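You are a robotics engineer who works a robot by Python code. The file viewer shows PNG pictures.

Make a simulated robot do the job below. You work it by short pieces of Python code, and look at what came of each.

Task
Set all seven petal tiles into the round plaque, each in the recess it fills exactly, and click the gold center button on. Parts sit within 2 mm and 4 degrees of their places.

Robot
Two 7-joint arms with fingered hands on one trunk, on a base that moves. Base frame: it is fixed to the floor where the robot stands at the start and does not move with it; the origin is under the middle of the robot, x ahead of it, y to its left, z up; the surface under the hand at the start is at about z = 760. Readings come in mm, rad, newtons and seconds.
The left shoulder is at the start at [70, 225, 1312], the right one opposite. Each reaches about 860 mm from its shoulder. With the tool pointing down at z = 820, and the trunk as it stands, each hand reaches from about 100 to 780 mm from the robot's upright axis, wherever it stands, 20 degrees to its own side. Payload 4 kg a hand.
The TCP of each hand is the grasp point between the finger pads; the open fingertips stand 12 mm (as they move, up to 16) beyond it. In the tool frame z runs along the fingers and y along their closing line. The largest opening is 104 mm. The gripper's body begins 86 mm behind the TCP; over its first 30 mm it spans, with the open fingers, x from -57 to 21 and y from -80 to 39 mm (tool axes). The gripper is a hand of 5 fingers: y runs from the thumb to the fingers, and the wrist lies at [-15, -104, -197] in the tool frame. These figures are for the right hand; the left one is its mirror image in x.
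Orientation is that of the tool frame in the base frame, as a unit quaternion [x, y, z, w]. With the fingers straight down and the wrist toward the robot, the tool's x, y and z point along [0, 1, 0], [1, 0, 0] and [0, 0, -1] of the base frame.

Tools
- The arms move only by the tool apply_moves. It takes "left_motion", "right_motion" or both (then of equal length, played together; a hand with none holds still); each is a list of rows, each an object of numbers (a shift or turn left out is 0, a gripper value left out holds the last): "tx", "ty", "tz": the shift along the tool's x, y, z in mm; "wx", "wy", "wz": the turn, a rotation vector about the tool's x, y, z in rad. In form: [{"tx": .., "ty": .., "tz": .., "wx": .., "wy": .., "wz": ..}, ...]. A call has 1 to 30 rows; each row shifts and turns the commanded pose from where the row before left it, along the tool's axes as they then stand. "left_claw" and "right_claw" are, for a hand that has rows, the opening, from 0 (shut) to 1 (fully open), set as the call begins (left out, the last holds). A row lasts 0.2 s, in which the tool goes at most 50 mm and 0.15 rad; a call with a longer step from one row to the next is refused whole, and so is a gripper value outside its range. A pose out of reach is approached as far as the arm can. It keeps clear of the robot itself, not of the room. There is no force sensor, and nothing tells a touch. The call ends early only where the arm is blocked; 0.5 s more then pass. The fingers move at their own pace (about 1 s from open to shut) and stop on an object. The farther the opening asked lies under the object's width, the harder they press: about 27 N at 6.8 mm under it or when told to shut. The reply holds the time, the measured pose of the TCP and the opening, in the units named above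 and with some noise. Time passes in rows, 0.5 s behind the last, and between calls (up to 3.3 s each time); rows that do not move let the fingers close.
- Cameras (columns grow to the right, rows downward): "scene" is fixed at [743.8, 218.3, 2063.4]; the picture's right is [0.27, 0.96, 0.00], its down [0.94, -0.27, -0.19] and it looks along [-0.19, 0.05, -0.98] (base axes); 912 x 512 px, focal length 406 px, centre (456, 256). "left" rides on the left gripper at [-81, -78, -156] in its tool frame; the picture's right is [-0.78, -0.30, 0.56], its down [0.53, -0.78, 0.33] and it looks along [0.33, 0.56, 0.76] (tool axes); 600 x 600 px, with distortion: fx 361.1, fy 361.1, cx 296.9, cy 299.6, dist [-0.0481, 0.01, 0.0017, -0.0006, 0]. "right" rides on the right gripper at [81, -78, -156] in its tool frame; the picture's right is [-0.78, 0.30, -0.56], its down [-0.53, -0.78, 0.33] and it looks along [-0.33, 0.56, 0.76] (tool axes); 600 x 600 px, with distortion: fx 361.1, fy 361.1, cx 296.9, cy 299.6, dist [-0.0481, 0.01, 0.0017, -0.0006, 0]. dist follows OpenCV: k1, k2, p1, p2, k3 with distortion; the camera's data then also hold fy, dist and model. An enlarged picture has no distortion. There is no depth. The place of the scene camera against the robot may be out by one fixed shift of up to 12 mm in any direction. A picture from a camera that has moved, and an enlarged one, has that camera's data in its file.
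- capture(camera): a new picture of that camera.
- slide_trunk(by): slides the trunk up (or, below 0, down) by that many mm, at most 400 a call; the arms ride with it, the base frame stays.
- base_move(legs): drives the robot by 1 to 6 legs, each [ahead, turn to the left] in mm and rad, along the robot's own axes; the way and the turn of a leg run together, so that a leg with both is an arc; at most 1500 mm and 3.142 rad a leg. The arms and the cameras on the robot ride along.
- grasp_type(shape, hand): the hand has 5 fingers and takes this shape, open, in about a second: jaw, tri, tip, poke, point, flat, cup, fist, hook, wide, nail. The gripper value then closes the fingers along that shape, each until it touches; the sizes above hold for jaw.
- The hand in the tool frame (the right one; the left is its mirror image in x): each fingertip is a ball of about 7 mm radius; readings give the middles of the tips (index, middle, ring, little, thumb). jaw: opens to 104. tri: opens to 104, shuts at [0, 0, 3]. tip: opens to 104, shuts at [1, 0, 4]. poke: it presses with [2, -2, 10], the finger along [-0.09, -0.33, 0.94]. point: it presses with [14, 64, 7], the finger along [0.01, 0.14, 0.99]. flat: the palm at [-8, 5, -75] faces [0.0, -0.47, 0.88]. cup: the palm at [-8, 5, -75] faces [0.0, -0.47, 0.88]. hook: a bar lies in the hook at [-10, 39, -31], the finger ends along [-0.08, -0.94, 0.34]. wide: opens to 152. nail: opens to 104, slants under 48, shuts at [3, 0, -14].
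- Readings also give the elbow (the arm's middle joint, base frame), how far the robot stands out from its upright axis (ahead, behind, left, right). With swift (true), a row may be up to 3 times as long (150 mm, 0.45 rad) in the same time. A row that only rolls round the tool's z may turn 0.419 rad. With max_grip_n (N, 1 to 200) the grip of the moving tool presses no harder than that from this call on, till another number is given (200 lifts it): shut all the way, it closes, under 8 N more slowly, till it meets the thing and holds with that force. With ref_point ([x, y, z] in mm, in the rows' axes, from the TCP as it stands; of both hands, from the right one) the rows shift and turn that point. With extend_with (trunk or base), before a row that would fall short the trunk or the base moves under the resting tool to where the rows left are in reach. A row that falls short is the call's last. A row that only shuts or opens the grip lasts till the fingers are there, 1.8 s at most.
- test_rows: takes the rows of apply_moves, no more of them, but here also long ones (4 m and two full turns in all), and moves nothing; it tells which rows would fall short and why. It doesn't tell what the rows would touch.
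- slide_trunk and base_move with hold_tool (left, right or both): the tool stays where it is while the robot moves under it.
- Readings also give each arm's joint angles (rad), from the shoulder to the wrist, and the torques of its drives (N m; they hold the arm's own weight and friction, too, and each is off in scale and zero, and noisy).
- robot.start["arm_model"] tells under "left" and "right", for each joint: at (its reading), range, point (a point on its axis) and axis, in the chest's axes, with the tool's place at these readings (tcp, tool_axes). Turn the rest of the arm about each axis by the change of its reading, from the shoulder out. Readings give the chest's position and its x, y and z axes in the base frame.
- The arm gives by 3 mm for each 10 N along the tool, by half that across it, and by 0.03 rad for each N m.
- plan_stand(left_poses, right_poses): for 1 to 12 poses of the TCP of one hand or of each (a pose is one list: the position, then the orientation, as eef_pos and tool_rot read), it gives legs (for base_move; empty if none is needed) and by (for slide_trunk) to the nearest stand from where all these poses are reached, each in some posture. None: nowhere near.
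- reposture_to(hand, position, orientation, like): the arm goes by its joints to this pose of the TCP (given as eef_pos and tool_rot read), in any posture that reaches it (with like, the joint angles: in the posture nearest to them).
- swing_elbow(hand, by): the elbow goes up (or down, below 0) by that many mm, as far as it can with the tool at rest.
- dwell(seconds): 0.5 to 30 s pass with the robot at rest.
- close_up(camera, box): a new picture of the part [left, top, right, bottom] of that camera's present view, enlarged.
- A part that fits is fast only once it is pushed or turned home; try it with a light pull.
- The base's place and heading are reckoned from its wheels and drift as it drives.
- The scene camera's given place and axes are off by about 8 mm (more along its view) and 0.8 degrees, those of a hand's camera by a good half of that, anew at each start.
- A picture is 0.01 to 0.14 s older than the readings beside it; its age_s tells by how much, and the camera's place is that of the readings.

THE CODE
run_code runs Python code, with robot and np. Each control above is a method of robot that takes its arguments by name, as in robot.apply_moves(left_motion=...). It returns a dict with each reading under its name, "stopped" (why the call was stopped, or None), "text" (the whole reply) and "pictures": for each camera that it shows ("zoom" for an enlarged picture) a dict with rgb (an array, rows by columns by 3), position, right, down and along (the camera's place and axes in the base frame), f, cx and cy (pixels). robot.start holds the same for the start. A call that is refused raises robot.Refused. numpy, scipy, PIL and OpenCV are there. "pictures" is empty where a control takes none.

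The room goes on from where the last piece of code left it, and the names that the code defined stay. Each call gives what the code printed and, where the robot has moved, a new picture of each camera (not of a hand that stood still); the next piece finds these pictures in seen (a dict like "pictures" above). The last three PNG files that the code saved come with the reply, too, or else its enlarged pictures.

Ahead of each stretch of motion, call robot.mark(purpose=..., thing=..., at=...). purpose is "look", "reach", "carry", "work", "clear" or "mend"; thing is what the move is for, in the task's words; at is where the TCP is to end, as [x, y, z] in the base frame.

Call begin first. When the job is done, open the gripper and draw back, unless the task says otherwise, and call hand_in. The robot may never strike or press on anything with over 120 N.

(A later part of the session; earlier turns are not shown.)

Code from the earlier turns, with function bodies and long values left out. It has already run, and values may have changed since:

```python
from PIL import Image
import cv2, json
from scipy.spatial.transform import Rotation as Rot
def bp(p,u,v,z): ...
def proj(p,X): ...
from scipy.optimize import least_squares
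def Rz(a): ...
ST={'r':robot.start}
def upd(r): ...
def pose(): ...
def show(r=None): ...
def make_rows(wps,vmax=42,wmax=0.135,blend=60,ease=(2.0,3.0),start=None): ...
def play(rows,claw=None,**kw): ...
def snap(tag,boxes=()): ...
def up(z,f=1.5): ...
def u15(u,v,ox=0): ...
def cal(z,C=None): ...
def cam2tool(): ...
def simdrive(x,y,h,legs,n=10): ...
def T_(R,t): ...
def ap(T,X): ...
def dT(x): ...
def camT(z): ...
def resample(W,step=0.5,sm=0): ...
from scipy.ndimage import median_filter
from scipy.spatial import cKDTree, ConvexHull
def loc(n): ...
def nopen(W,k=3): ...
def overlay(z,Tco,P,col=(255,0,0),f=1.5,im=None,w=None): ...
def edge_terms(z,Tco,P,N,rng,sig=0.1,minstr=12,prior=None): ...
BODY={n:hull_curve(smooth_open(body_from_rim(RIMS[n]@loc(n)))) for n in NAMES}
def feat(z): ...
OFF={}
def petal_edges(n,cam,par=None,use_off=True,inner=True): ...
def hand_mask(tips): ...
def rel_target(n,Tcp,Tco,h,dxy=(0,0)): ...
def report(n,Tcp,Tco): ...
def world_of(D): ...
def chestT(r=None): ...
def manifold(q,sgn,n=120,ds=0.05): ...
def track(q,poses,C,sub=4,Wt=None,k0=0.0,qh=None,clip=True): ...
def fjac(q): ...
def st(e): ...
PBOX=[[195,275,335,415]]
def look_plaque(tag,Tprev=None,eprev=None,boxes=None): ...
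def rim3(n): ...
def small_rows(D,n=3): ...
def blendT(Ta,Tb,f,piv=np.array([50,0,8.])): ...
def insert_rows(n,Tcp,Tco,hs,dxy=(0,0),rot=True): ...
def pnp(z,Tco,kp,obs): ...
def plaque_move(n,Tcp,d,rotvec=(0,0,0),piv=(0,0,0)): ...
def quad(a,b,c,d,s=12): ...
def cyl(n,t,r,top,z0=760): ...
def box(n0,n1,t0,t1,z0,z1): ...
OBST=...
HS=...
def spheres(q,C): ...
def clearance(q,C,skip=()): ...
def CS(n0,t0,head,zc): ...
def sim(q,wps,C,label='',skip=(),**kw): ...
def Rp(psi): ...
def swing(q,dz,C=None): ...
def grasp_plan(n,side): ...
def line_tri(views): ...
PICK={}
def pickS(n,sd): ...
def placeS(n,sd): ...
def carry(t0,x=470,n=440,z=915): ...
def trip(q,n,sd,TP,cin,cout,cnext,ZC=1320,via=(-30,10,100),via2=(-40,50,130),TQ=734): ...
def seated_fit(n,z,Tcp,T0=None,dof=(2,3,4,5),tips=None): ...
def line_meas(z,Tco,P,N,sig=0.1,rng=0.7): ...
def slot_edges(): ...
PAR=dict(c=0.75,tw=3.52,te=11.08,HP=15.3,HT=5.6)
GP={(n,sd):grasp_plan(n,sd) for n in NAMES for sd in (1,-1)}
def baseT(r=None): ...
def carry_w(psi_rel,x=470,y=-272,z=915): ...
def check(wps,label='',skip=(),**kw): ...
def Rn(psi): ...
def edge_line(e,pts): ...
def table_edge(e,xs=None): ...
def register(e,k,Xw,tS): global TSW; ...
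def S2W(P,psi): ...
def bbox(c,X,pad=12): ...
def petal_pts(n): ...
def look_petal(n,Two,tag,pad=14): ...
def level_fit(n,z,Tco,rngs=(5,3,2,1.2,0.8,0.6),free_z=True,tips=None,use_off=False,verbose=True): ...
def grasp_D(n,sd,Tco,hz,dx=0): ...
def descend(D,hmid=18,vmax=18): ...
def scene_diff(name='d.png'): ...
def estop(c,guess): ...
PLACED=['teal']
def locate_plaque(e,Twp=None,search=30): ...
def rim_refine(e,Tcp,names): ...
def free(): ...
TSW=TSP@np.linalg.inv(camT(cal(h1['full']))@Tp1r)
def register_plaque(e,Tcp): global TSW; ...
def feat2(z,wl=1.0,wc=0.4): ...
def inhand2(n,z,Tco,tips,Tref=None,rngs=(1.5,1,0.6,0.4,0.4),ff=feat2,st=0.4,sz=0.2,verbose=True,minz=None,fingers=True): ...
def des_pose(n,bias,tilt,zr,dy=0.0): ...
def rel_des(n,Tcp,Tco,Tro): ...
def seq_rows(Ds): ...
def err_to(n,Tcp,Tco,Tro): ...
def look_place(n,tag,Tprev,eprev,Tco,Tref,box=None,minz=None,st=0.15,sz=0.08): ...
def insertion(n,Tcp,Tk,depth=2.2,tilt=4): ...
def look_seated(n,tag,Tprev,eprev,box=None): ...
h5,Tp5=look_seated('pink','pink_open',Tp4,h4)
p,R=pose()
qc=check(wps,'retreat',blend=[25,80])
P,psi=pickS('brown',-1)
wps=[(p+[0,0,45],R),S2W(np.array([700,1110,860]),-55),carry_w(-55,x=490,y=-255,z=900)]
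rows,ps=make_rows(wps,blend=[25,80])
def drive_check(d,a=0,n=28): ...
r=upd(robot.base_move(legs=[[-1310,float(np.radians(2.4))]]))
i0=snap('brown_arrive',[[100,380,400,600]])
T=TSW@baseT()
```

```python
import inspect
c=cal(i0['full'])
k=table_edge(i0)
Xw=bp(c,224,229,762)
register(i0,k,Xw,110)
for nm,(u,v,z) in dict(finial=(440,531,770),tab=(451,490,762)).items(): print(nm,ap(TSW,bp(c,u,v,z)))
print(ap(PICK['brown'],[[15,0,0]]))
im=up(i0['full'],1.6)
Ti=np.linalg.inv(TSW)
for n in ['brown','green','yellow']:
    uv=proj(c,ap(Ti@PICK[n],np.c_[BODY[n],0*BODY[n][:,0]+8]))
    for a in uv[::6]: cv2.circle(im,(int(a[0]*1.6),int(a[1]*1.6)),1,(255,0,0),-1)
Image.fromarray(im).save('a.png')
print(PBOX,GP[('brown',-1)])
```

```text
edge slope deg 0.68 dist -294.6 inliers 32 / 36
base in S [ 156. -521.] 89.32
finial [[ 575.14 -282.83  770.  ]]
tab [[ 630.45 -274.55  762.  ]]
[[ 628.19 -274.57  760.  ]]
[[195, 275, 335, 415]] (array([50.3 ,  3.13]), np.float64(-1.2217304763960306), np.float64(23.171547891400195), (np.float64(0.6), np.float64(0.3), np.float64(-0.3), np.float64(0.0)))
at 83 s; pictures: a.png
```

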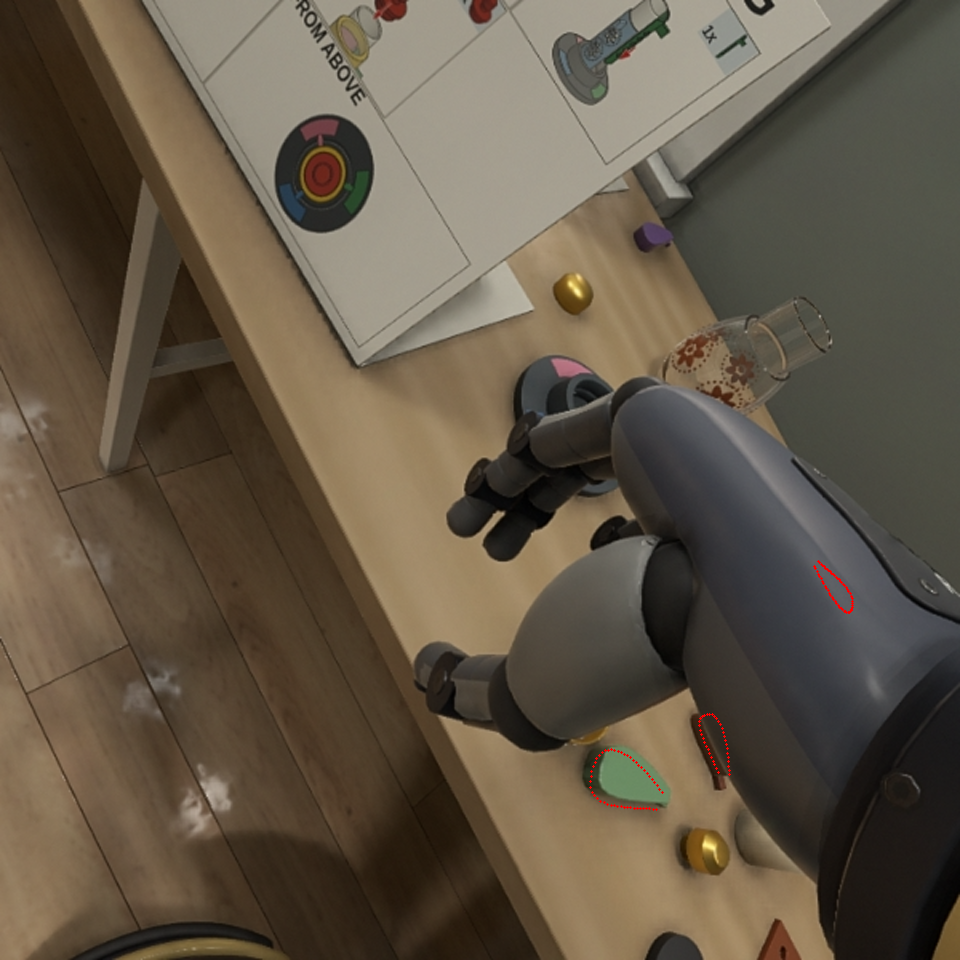

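```python
n='brown';sd=-1
P,psi=pickS(n,sd);print(P,psi)
show()
wps=[S2W(P+[0,5,45],psi)]
q1=check(wps,'hover')
q2=check(wps+[S2W(P,psi)],'down')
print(clearance(q2,TSW@chestT())[:5])
print(HS)
```

```text
[ 640.55 -241.35  773.  ] -5.465225151563942
t 83.0 stopped None | pos [415.2  62.8 899.2] nt [418.04 -39.69 899.2 ] psi_nt 35.2 zaxis [  -0.19    0.07 -100.  ]
  grip 36.9 tips [[9.1, 24.4, 4.3], [-7.5, 24.2, 3.7], [-24.4, -6.6, -55.4], [-36.8, -7.8, -61.9], [-0.3, -25.9, 2.2]]
  q [0.155, 0.117, -0.265, 1.848, -0.45, -1.709, 1.094] tq [10.36, -0.18, 0.71, 5.76, -0.68, 0.17, 0.05] elbow nt [ 427.84 -392.49  997.4 ] base [290.7, -476.4, 1.808] chest z 1318.2
hover          rows 11 q [-0.34  0.22  0.32  1.92 -0.33 -1.56  1.43] err 0.0 marg j6 0.30 elbow [ 462. -543. 1010.] [(36, 'candle', 'hand'), (41, 'ring', 'tips'), (45, 'glue', 'hand')]
down           rows 12 q [-0.35  0.21  0.29  1.79 -0.36 -1.43  1.49] err 0.0 marg j6 0.30 elbow [ 456. -544. 1009.] [(9, 'candle', 'hand'), (34, 'finial', 'hand'), (41, 'ring', 'tips')]
[(9, 'candle', 'hand'), (34, 'finial', 'hand'), (44, 'posts', 'hand'), (48, 'bowl', 'hand'), (64, 'glue', 'tips')]
[[ -15. -104. -197.   45.]
 [ -15.  -70. -150.   42.]
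 [ -15.  -35. -108.   46.]
 [ -15.    0.  -72.   42.]
 [   0.   32.  -38.   21.]
 [   2.  -42.  -42.   19.]
 [   0.  -32.  -15.   12.]
 [  81.  -78. -156.   27.]
 [  45.  -85. -165.   18.]
 [   0.   24.    2.   15.]
 [   0.  -24.    2.    9.]
 [  25.    0.    8.   12.]]
at 83 s; pictures: none, as the robot has not moved
```

```python
robot.mark(purpose='reach',thing='brown petal tile',at=[float(x) for x in S2W(P,psi)[0]])
rows,ps=make_rows(wps);play(rows)
Two=np.linalg.inv(TSW)@PICK[n];Two[2,3]=759.5
e,Tco=look_petal(n,Two,'j0',22)
z=e['z'][0]
Tco=level_fit(n,z,Tco,tips=ST['r']['right_fingertips'])
Pp,N_,kind,idx=petal_edges(n,np.linalg.inv(Tco)[:3,3],use_off=False)
Image.fromarray(np.hstack([overlay(z,Tco,Pp),up(z)])).save('a.png')
j0=e;Tj0=Tco
```

```text
t 85.7 stopped None | pos [690.4 -82.9 818. ] nt [ 649.73 -247.75  818.  ] psi_nt -4.9 zaxis [  -0.17    0.41 -100.  ]
  grip 36.9 tips [[9.1, 24.4, 4.3], [-7.5, 24.2, 3.7], [-24.4, -6.6, -55.4], [-36.8, -7.8, -61.9], [-0.3, -25.9, 2.2]]
  q [-0.356, 0.244, 0.3, 1.929, -0.316, -1.564, 1.449] tq [2.33, 4.82, 1.75, 5.81, -0.85, -0.14, 0.09] elbow nt [ 477.95 -557.86 1014.1 ] base [290.7, -476.3, 1.808] chest z 1318.5
brown world [701.78 -95.03 742.72] yaw 59.23 med 0.174 p90 0.46 n 86
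at 86 s; pictures: scene, right, a.png
```

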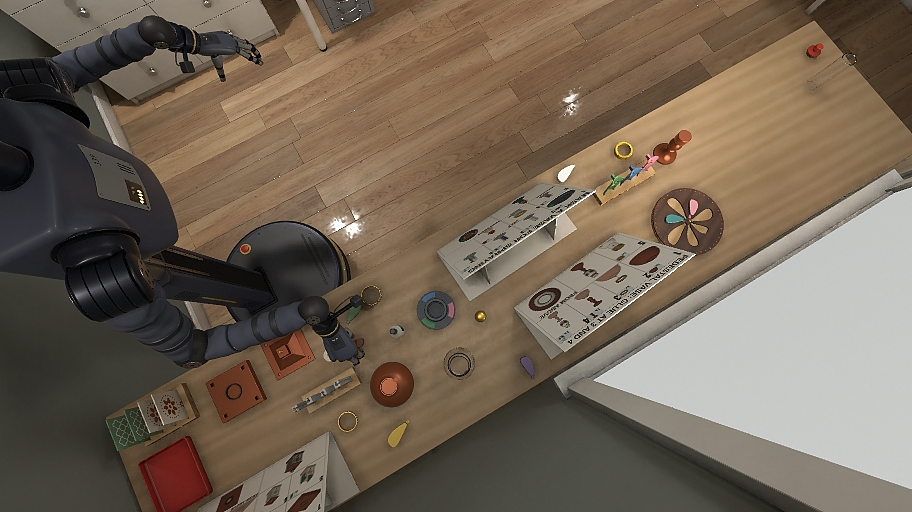

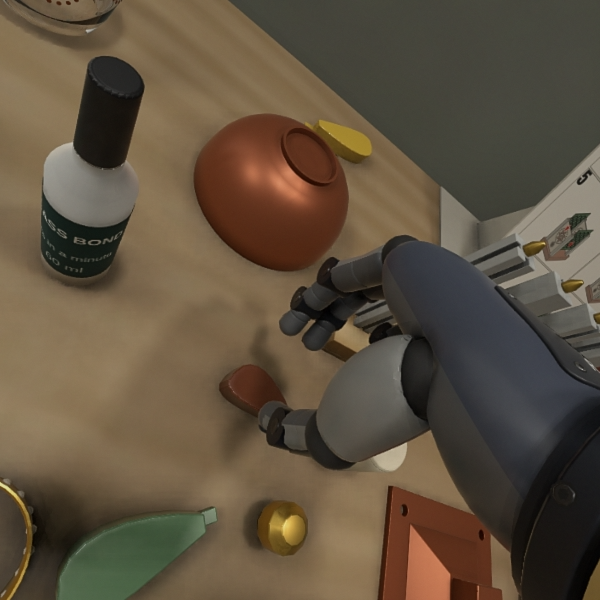

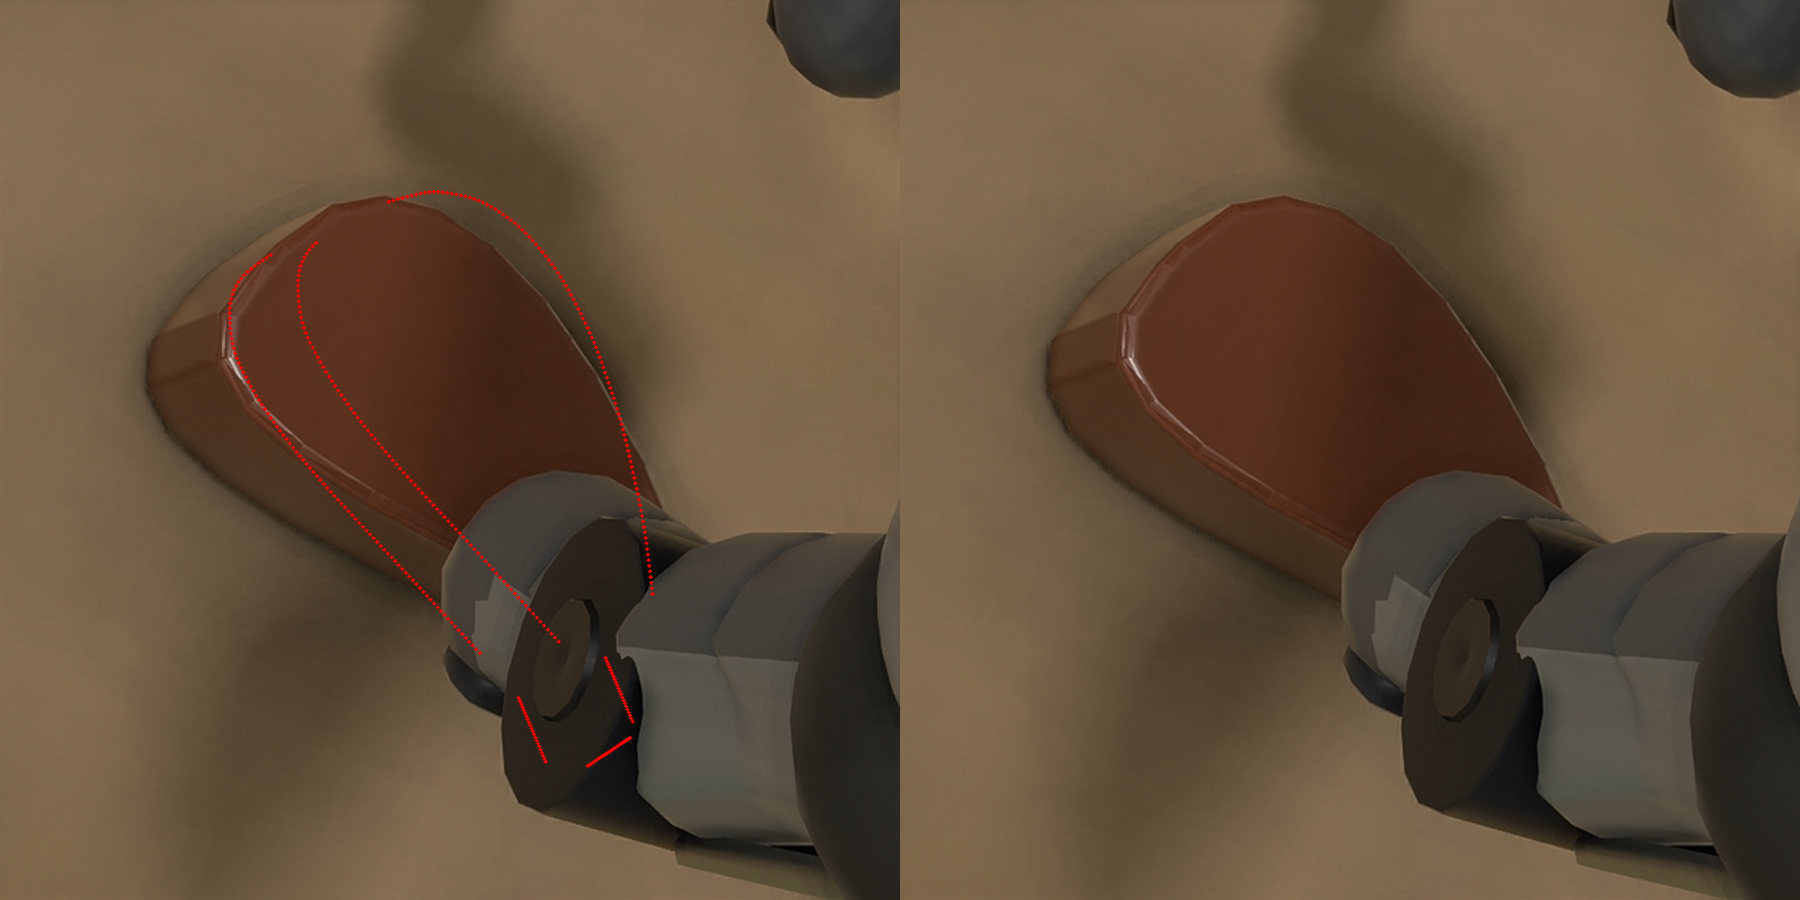

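```python
def seed(n,z,Two,uv,zt=759.5):
    """shift Two so that the round end's top edge lies at display pixel uv"""
    c=cal(z);X=np.ravel(bp(c,*u15(*uv),zt+15));B=BODY[n];i=np.argmax(B[:,0]);Y=ap(Two,[B[i,0]-0.6,B[i,1],15])[0]
    T=T_(np.eye(3),np.r_[(X-Y)[:2],0])@Two;print('seed shift',(X-Y).round(1));return np.linalg.inv(camT(c))@T
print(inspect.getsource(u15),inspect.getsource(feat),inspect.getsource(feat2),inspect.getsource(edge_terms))
Ts=seed(n,z,Two,(224,340))
Pp,N_,kind,idx=petal_edges(n,np.linalg.inv(Ts)[:3,3],use_off=False);im0=overlay(z,Ts,Pp)
Tco=level_fit(n,z,Ts,rngs=(2.6,2.6,1.5,1,0.6),tips=ST['r']['right_fingertips'])
Pp,N_,kind,idx=petal_edges(n,np.linalg.inv(Tco)[:3,3],use_off=False)
Image.fromarray(np.hstack([im0,overlay(z,Tco,Pp)])).save('a.png')
print(BODY['brown'][::8].round(1))
```

```text
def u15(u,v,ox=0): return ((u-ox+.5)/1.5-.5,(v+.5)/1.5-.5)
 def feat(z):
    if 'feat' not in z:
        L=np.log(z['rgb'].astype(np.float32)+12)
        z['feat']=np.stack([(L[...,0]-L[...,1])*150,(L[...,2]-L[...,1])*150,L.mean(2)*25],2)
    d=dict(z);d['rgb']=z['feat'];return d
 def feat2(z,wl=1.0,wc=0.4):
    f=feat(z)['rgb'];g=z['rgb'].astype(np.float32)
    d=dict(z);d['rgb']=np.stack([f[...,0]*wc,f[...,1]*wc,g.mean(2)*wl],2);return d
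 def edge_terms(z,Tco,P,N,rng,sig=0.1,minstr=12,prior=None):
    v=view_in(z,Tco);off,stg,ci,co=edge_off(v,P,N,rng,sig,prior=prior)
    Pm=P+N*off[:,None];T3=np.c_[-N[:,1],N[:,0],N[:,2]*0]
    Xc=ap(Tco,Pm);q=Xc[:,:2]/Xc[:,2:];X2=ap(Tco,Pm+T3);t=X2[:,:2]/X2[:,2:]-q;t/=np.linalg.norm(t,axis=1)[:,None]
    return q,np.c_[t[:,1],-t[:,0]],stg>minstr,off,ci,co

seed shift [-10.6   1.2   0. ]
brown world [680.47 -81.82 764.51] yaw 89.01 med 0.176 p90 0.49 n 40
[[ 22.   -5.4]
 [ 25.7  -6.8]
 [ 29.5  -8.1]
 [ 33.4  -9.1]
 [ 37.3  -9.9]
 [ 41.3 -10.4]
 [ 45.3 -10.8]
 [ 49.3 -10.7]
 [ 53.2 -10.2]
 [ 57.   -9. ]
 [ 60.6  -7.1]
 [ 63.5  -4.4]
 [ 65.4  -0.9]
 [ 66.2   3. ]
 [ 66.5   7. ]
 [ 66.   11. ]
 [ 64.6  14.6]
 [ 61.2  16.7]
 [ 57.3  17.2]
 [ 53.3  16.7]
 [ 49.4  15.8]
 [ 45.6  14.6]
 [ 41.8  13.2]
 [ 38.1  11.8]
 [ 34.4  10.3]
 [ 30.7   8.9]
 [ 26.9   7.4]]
at 86 s; pictures: a.png
```

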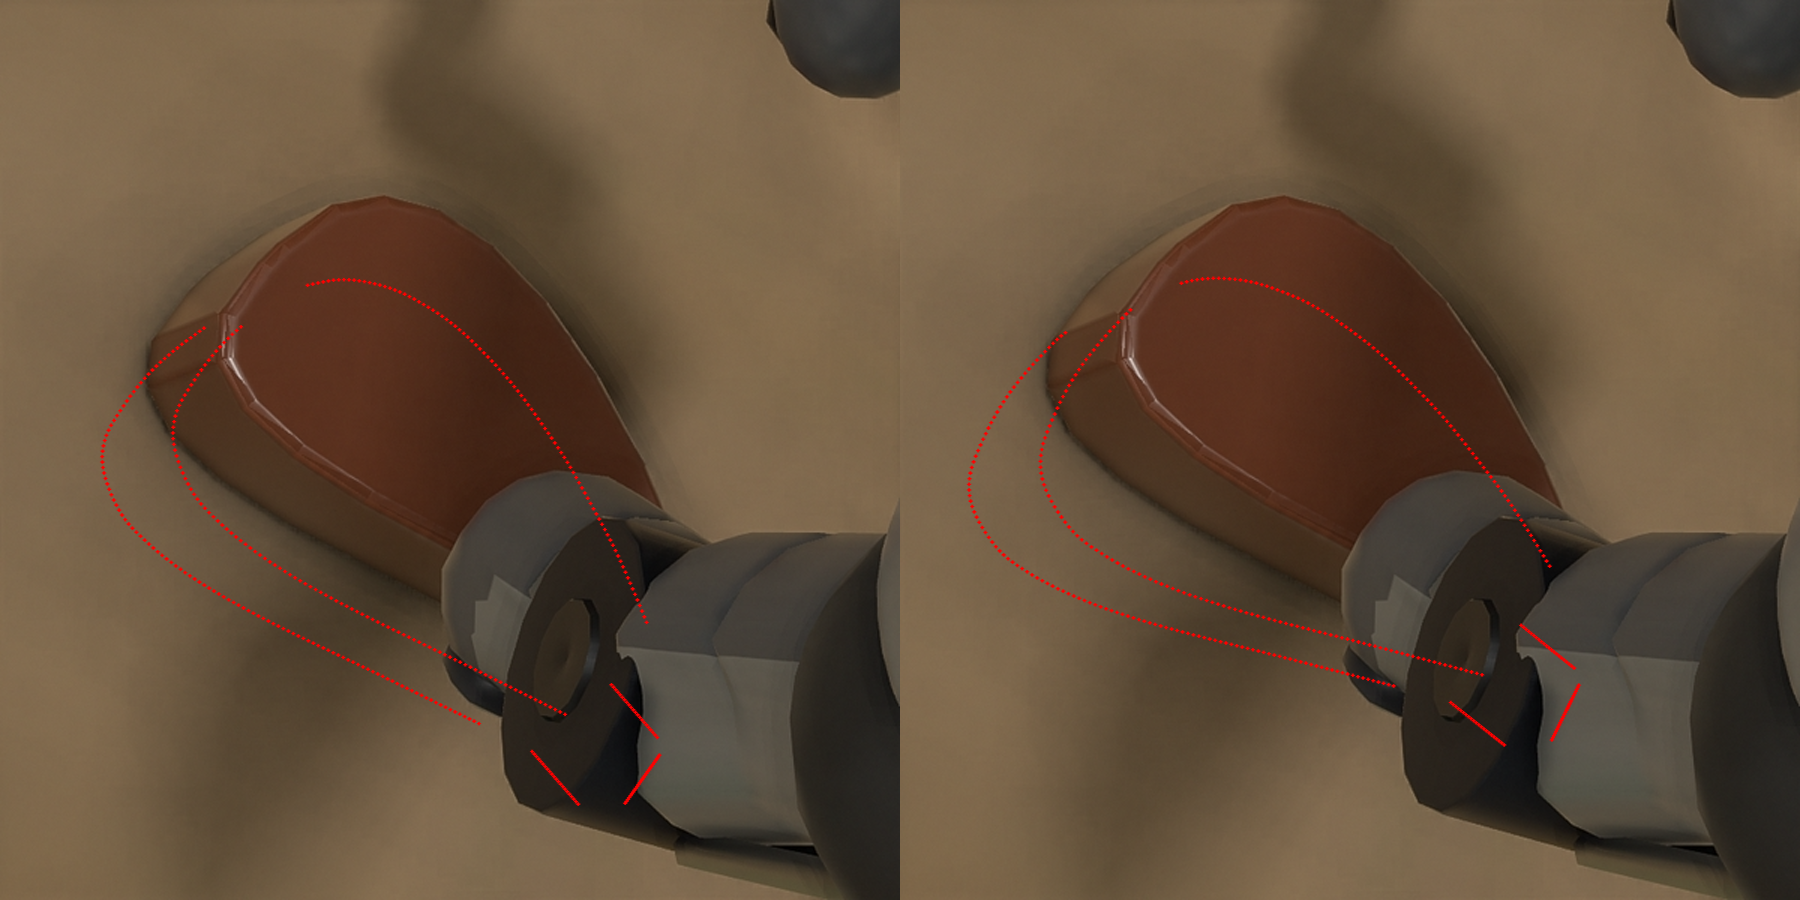

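```python
from scipy.spatial import cKDTree
def click_fit(n,z,Two,top,bot=(),zt=759.5,free_z=False):
    c=cal(z);B=BODY[n];Bp=resample(B-PAR['c']*nopen(B),0.1);tr=cKDTree(Bp)
    def pts(zz): return np.array([np.ravel(bp(c,*u15(*a),zz+PAR['HP']-0.2)) for a in top]+[np.ravel(bp(c,*u15(*a),zz+0.2)) for a in bot])
    best=None
    for dx in (-8,0,8):
      for dy in (-8,0,8):
        def TT_(x): T=Two@dT(np.r_[0,0,x[0],x[1],x[2],0]);T[2,3]=zt+(x[3] if free_z else 0);return T
        def f(x): return np.r_[tr.query(ap(np.linalg.inv(TT_(x)),pts(zt+(x[3] if free_z else 0)))[:,:2])[0],x[3]*0.05]
        s=least_squares(f,[0,dx,dy,0],x_scale=[0.02,1,1,1],diff_step=None,jac='3-point')
        if best is None or s.cost<best.cost: best=s;Tb=TT_(s.x)
    print('click fit',np.degrees(best.x[0]).round(2),best.x[1:],'res',best.fun.round(2))
    return np.linalg.inv(camT(c))@Tb
print(PAR)
Ts=click_fit(n,z,Two,[(333,205),(385,197),(440,210),(494,246),(547,303),(600,377),(646,465),(662,508),(219,313),(222,360),(248,404),(298,452)],[(152,340),(147,385),(167,430),(216,475),(440,600)])
Pp,N_,kind,idx=petal_edges(n,np.linalg.inv(Ts)[:3,3],use_off=False);im0=overlay(z,Ts,Pp)
Tco=level_fit(n,z,Ts,rngs=(1,0.8,0.6),tips=ST['r']['right_fingertips'])
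Pp,N_,kind,idx=petal_edges(n,np.linalg.inv(Tco)[:3,3],use_off=False)
Image.fromarray(np.hstack([im0,overlay(z,Tco,Pp)])).save('a.png')
```

```text
{'c': 0.75, 'tw': 3.52, 'te': 11.08, 'HP': 15.3, 'HT': 5.6}
click fit -0.8 [1.68 3.74 0.  ] res [0.12 0.18 0.02 0.04 0.04 0.17 0.09 0.16 0.34 0.   0.29 0.17 0.07 0.05 0.14 0.08 0.03 0.  ]
brown world [691.48 -85.24 758.7 ] yaw 77.67 med 0.046 p90 0.12 n 178
at 86 s; pictures: a.png
```

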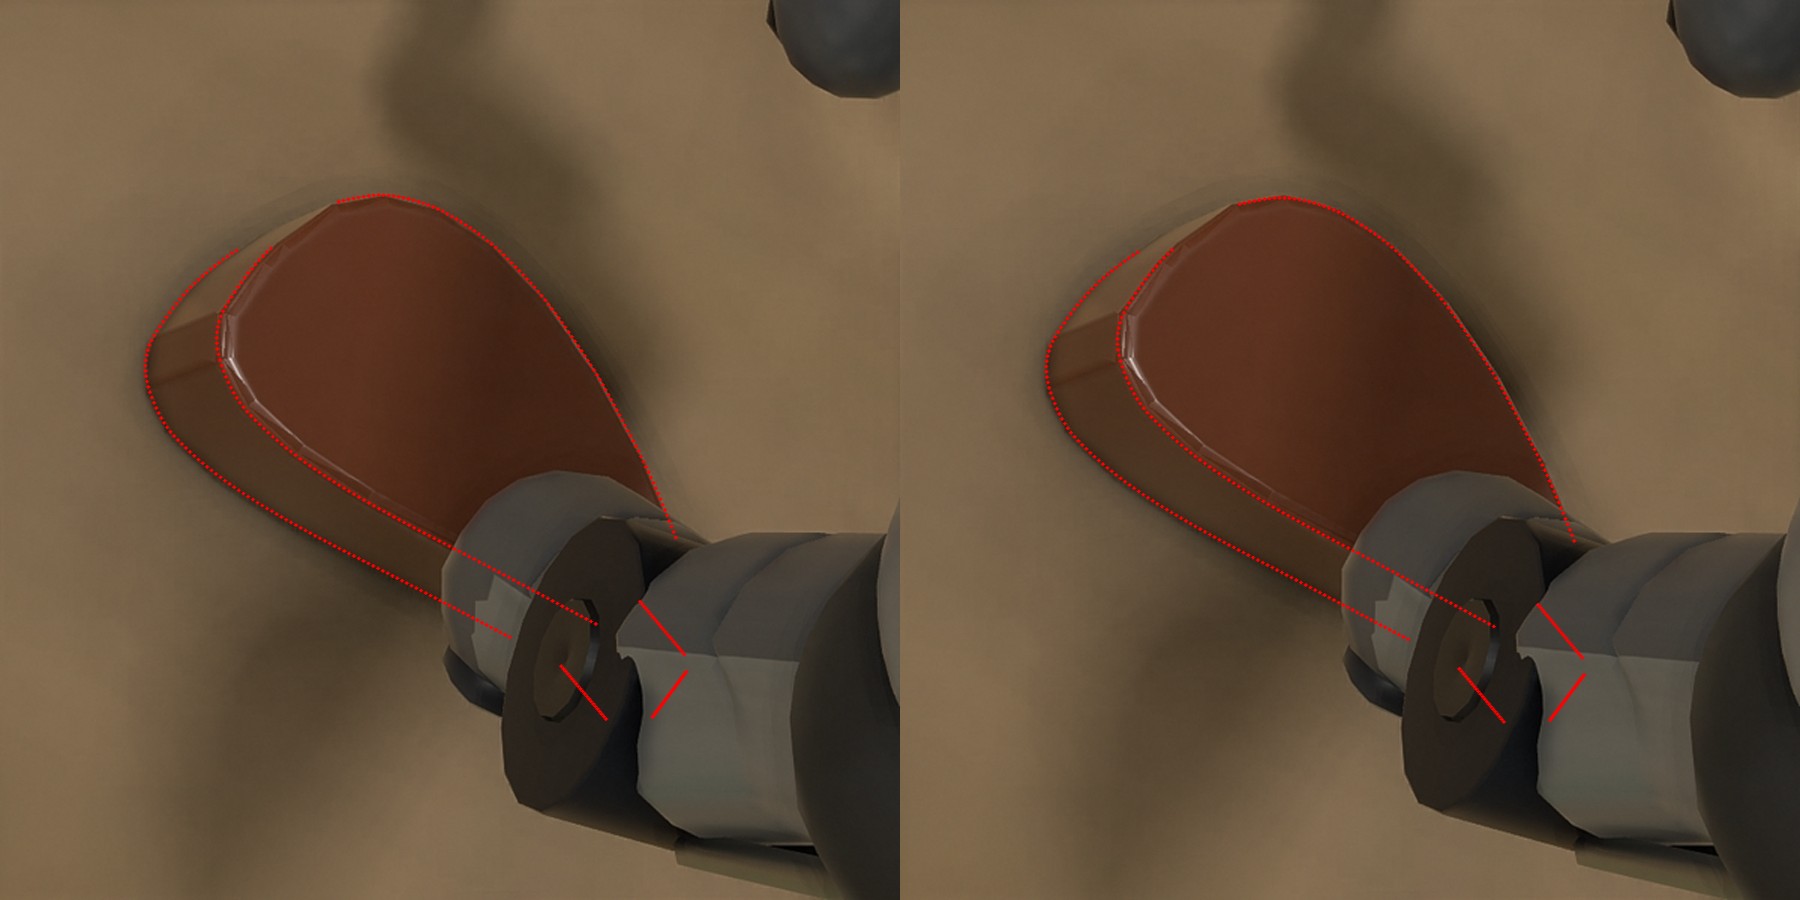

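```python
Tj0=Tco
zc=robot.close_up(camera='right',box=[320,390,440,510])['pictures']['zoom']
c=cal(zc);im=up(zc)
Ti=np.linalg.inv(TSW);a=np.linspace(0,2*np.pi,60)
for zz,col in ((830,(255,0,0)),(760,(0,255,0))):
    uv=proj(c,ap(Ti,np.c_[634+21*np.cos(a),-327+21*np.sin(a),0*a+zz]))
    for b in uv: cv2.circle(im,(int(b[0]*1.5),int(b[1]*1.5)),2,col,-1)
c0=cal(i0['full']);im2=cv2.resize(i0['full']['rgb'][460:600,400:540],(900,900),interpolation=cv2.INTER_CUBIC)
for zz,col in ((830,(255,0,0)),(760,(0,255,0))):
    uv=proj(c0,ap(Ti,np.c_[634+21*np.cos(a),-327+21*np.sin(a),0*a+zz]))
    for b in uv: cv2.circle(im2,(int((b[0]-400+.5)*900/140),int((b[1]-460+.5)*900/140)),2,col,-1)
Image.fromarray(np.hstack([im,im2])).save('a.png')
D=grasp_D(n,sd,Tco,15.0,0);pg,Rg=world_of(D);print(D[:3,3],ap(TSW,pg),np.degrees(Rot.from_matrix(D[:3,:3]).as_rotvec()))
```

```text
[-1.22 -2.04 44.69] [[ 638.66 -238.87  773.31]] [-0.1   0.02  1.28]
at 86 s; pictures: a.png
```

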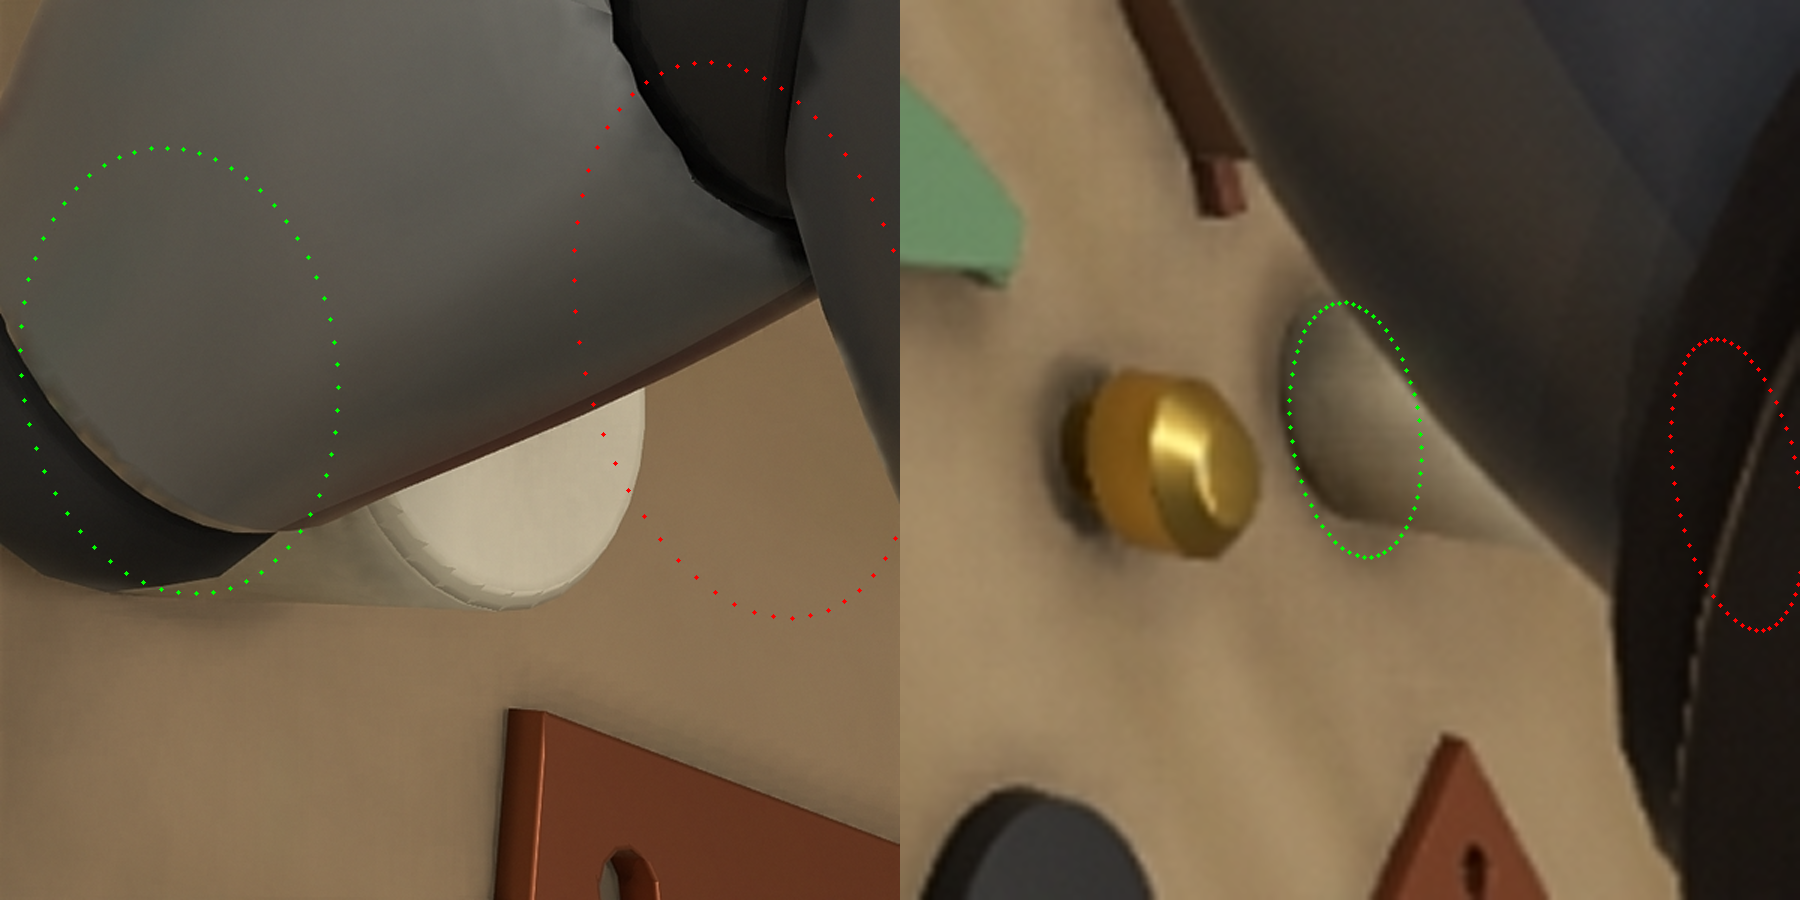

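```python
def learn(n,z,Tco,tips=None):
    OFF.pop(n,None)
    P,N,kind,idx=petal_edges(n,np.linalg.inv(Tco)[:3,3]);q,nn,ok,off,ci,co=edge_terms(feat(z),Tco,P,N,0.6,prior=0.6)
    for k in set(kind):
        m=kind==k
        if k!=2: ok[m]&=np.abs(off[m]-median_filter(off[m],9,mode='nearest'))<0.2
    vis=np.ones(len(P),bool)
    if tips is not None: Xc=ap(Tco,P);vis=hand_mask(tips)(Xc[:,:2]/Xc[:,2:])
    OFF[n]={i:(o if v else 0.0) for i,o,k,v in zip(idx,off,ok,vis) if k or not v};ok&=vis
    print('offs',{k:np.median(off[ok&(kind==k)]).round(2) for k in (0,1,3) if (ok&(kind==k)).any()},'rms',np.sqrt(np.mean(off[ok&(kind<2)]**2)).round(2))
    return overlay(z,Tco,(P+N*off[:,None])[ok],(255,255,0),im=overlay(z,Tco,P))
Two=camT(cal(j0['full']))@Tj0
play(descend(D))
j1=snap('j1',PBOX);z=j1['z'][0];tips=ST['r']['right_fingertips']
Tco=np.linalg.inv(camT(cal(j1['full'])))@Two
Tco=level_fit(n,z,Tco,rngs=(2,1.2,0.8,0.6),tips=tips);Tj1=Tco
im=learn(n,z,Tco,tips)
Dn=grasp_D(n,sd,Tco,15.0,0);print('left',Dn[:3,3],np.degrees(Rot.from_matrix(Dn[:3,:3]).as_rotvec()))
Image.fromarray(np.hstack([im,up(z)])).save('a.png')
```

```text
t 87.1 stopped None | pos [688.5 -84.  774.6] nt [ 647.62 -248.35  774.6 ] psi_nt -6.2 zaxis [  -0.15    0.13 -100.  ]
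  grip 36.9 tips [[9.1, 24.4, 4.3], [-7.5, 24.2, 3.7], [-24.4, -6.6, -55.4], [-36.8, -7.8, -61.9], [-0.3, -25.9, 2.2]]
  q [-0.337, 0.223, 0.271, 1.787, -0.349, -1.461, 1.524] tq [2.18, 5.52, 1.88, 6.0, -0.68, -0.08, 0.09] elbow nt [ 470.48 -552.7  1007.4 ] base [290.7, -476.3, 1.808] chest z 1318.0
brown world [692.62 -85.46 758.69] yaw 77.65 med 0.048 p90 0.13 n 152
offs {0: np.float64(0.0), 1: np.float64(0.0), 3: np.float64(0.09)} rms 0.08
left [-0.64 -0.58  0.49] [-0.24  0.15  0.12]
at 87 s; pictures: scene, right, a.png
```

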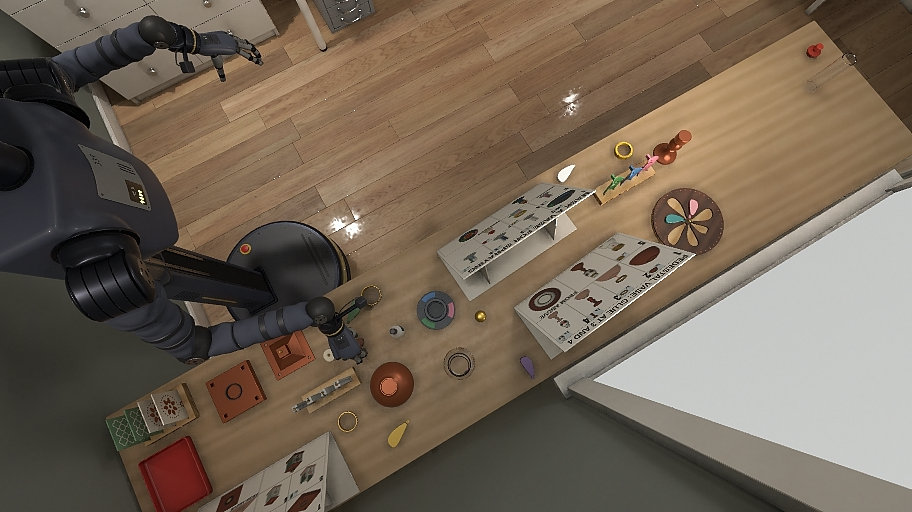

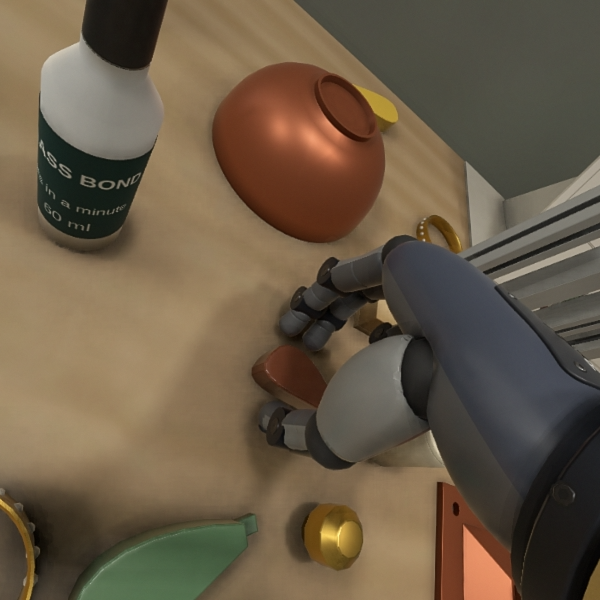

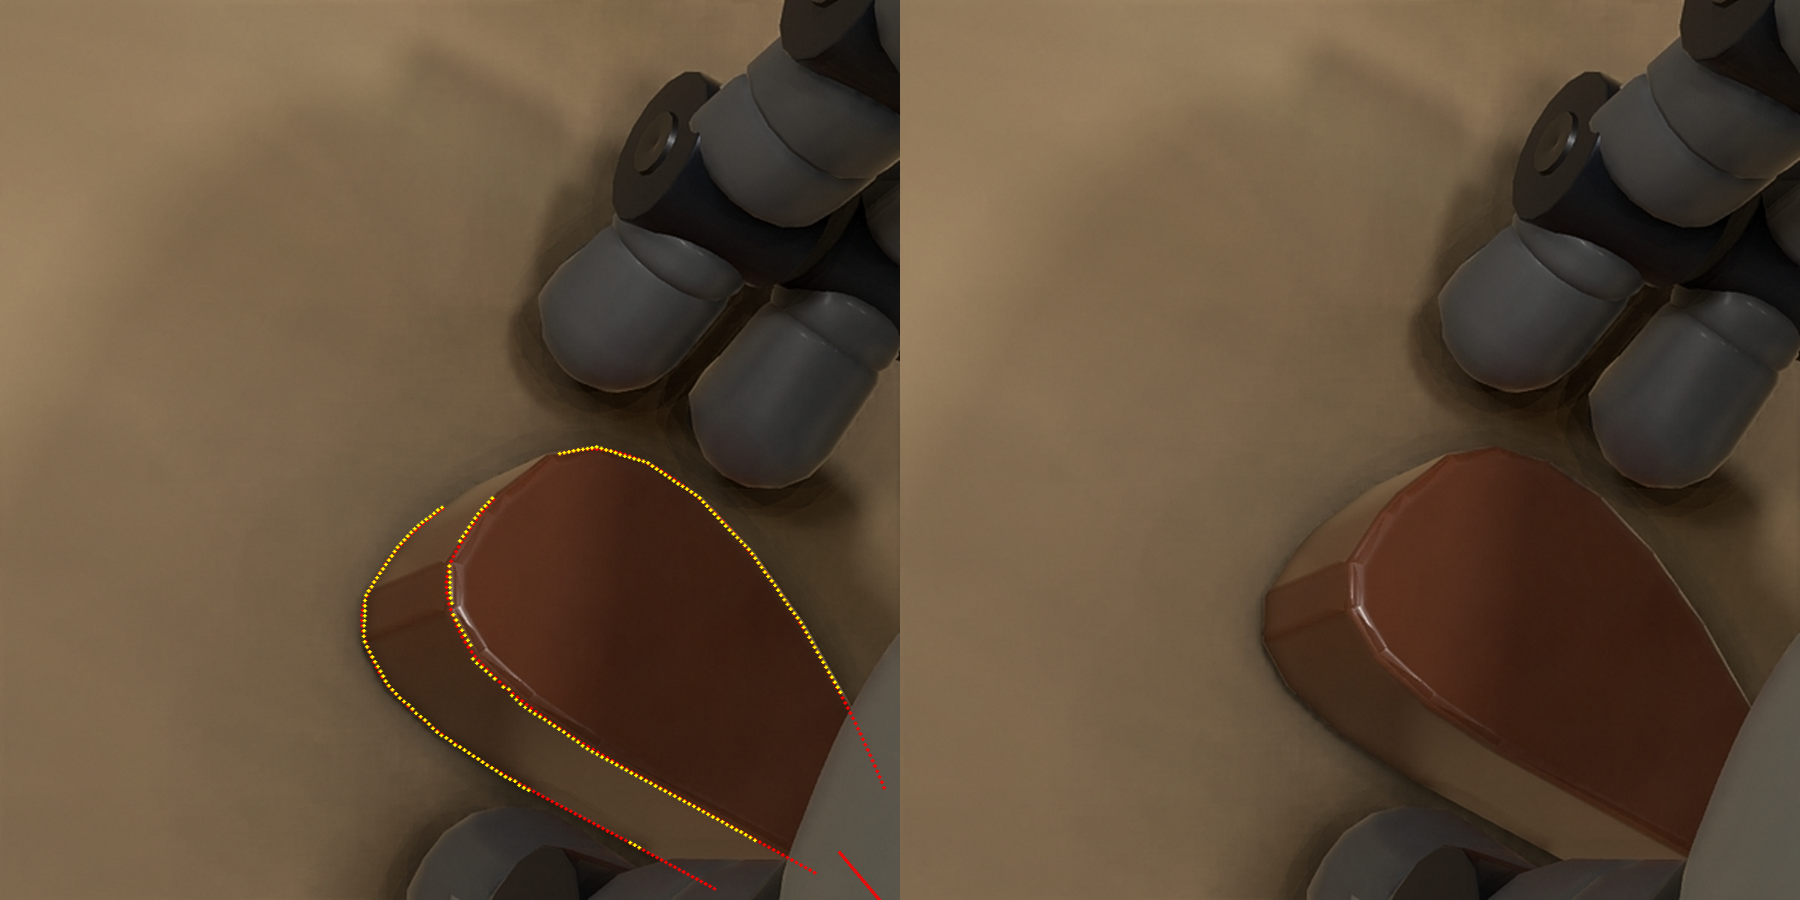

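```python
PBOX2=[[225,305,365,445]]
play([dict()],claw=0,max_grip_n=5)
j2=snap('j2',PBOX2);z=j2['z'][0];tips=ST['r']['right_fingertips']
W=T_(*cam2tool())@Tj1;print('before',ap(W,[50,0,0])[0],W[:3,2]*100,np.degrees(np.arctan2(W[1,0],W[0,0])))
Tj2,im=inhand2(n,z,Tj1,tips,Tref=Tj1,rngs=(2.5,1.5,1,0.6,0.4,0.4),st=0.3,sz=0.15)
Image.fromarray(np.hstack([im,up(z)])).save('a.png')
wps=[(pose()[0]+[0,0,70],pose()[1]),carry_w(-55,490,-255,900)]
check(wps,'carry',blend=45)
```

```text
t 88.6 stopped None | pos [688.8 -84.1 774.8] nt [ 647.89 -248.52  774.8 ] psi_nt -6.2 zaxis [  -0.17    0.41 -100.  ]
  grip 20.8 tips [[9.2, 17.9, 3.4], [-8.6, 16.7, 3.7], [-25.0, -6.8, -59.7], [-35.6, -7.7, -66.4], [0.9, -18.2, 3.3]]
  q [-0.337, 0.225, 0.271, 1.787, -0.349, -1.461, 1.524] tq [2.4, 4.77, 1.88, 5.83, -0.77, -0.1, 0.08] elbow nt [ 470.48 -552.7  1007.4 ] base [290.7, -476.3, 1.808] chest z 1317.7
before [-1.96  2.31 15.48] [  -0.26   -0.42 -100.  ] 20.123269434388984
in tool [-2.06  3.63 15.45] up [  -0.11   -0.38 -100.  ] yaw 20.42 med 0.063 p90 0.2 n 78
carry          rows 12 q [ 0.16  0.16 -0.29  1.86 -0.42 -1.73  1.13] err 0.0 marg j6 0.26 elbow [ 433. -384.  998.] [(14, 'candle', 'hand'), (39, 'finial', 'hand'), (46, 'posts', 'hand')]
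at 89 s; pictures: scene, right, a.png
```

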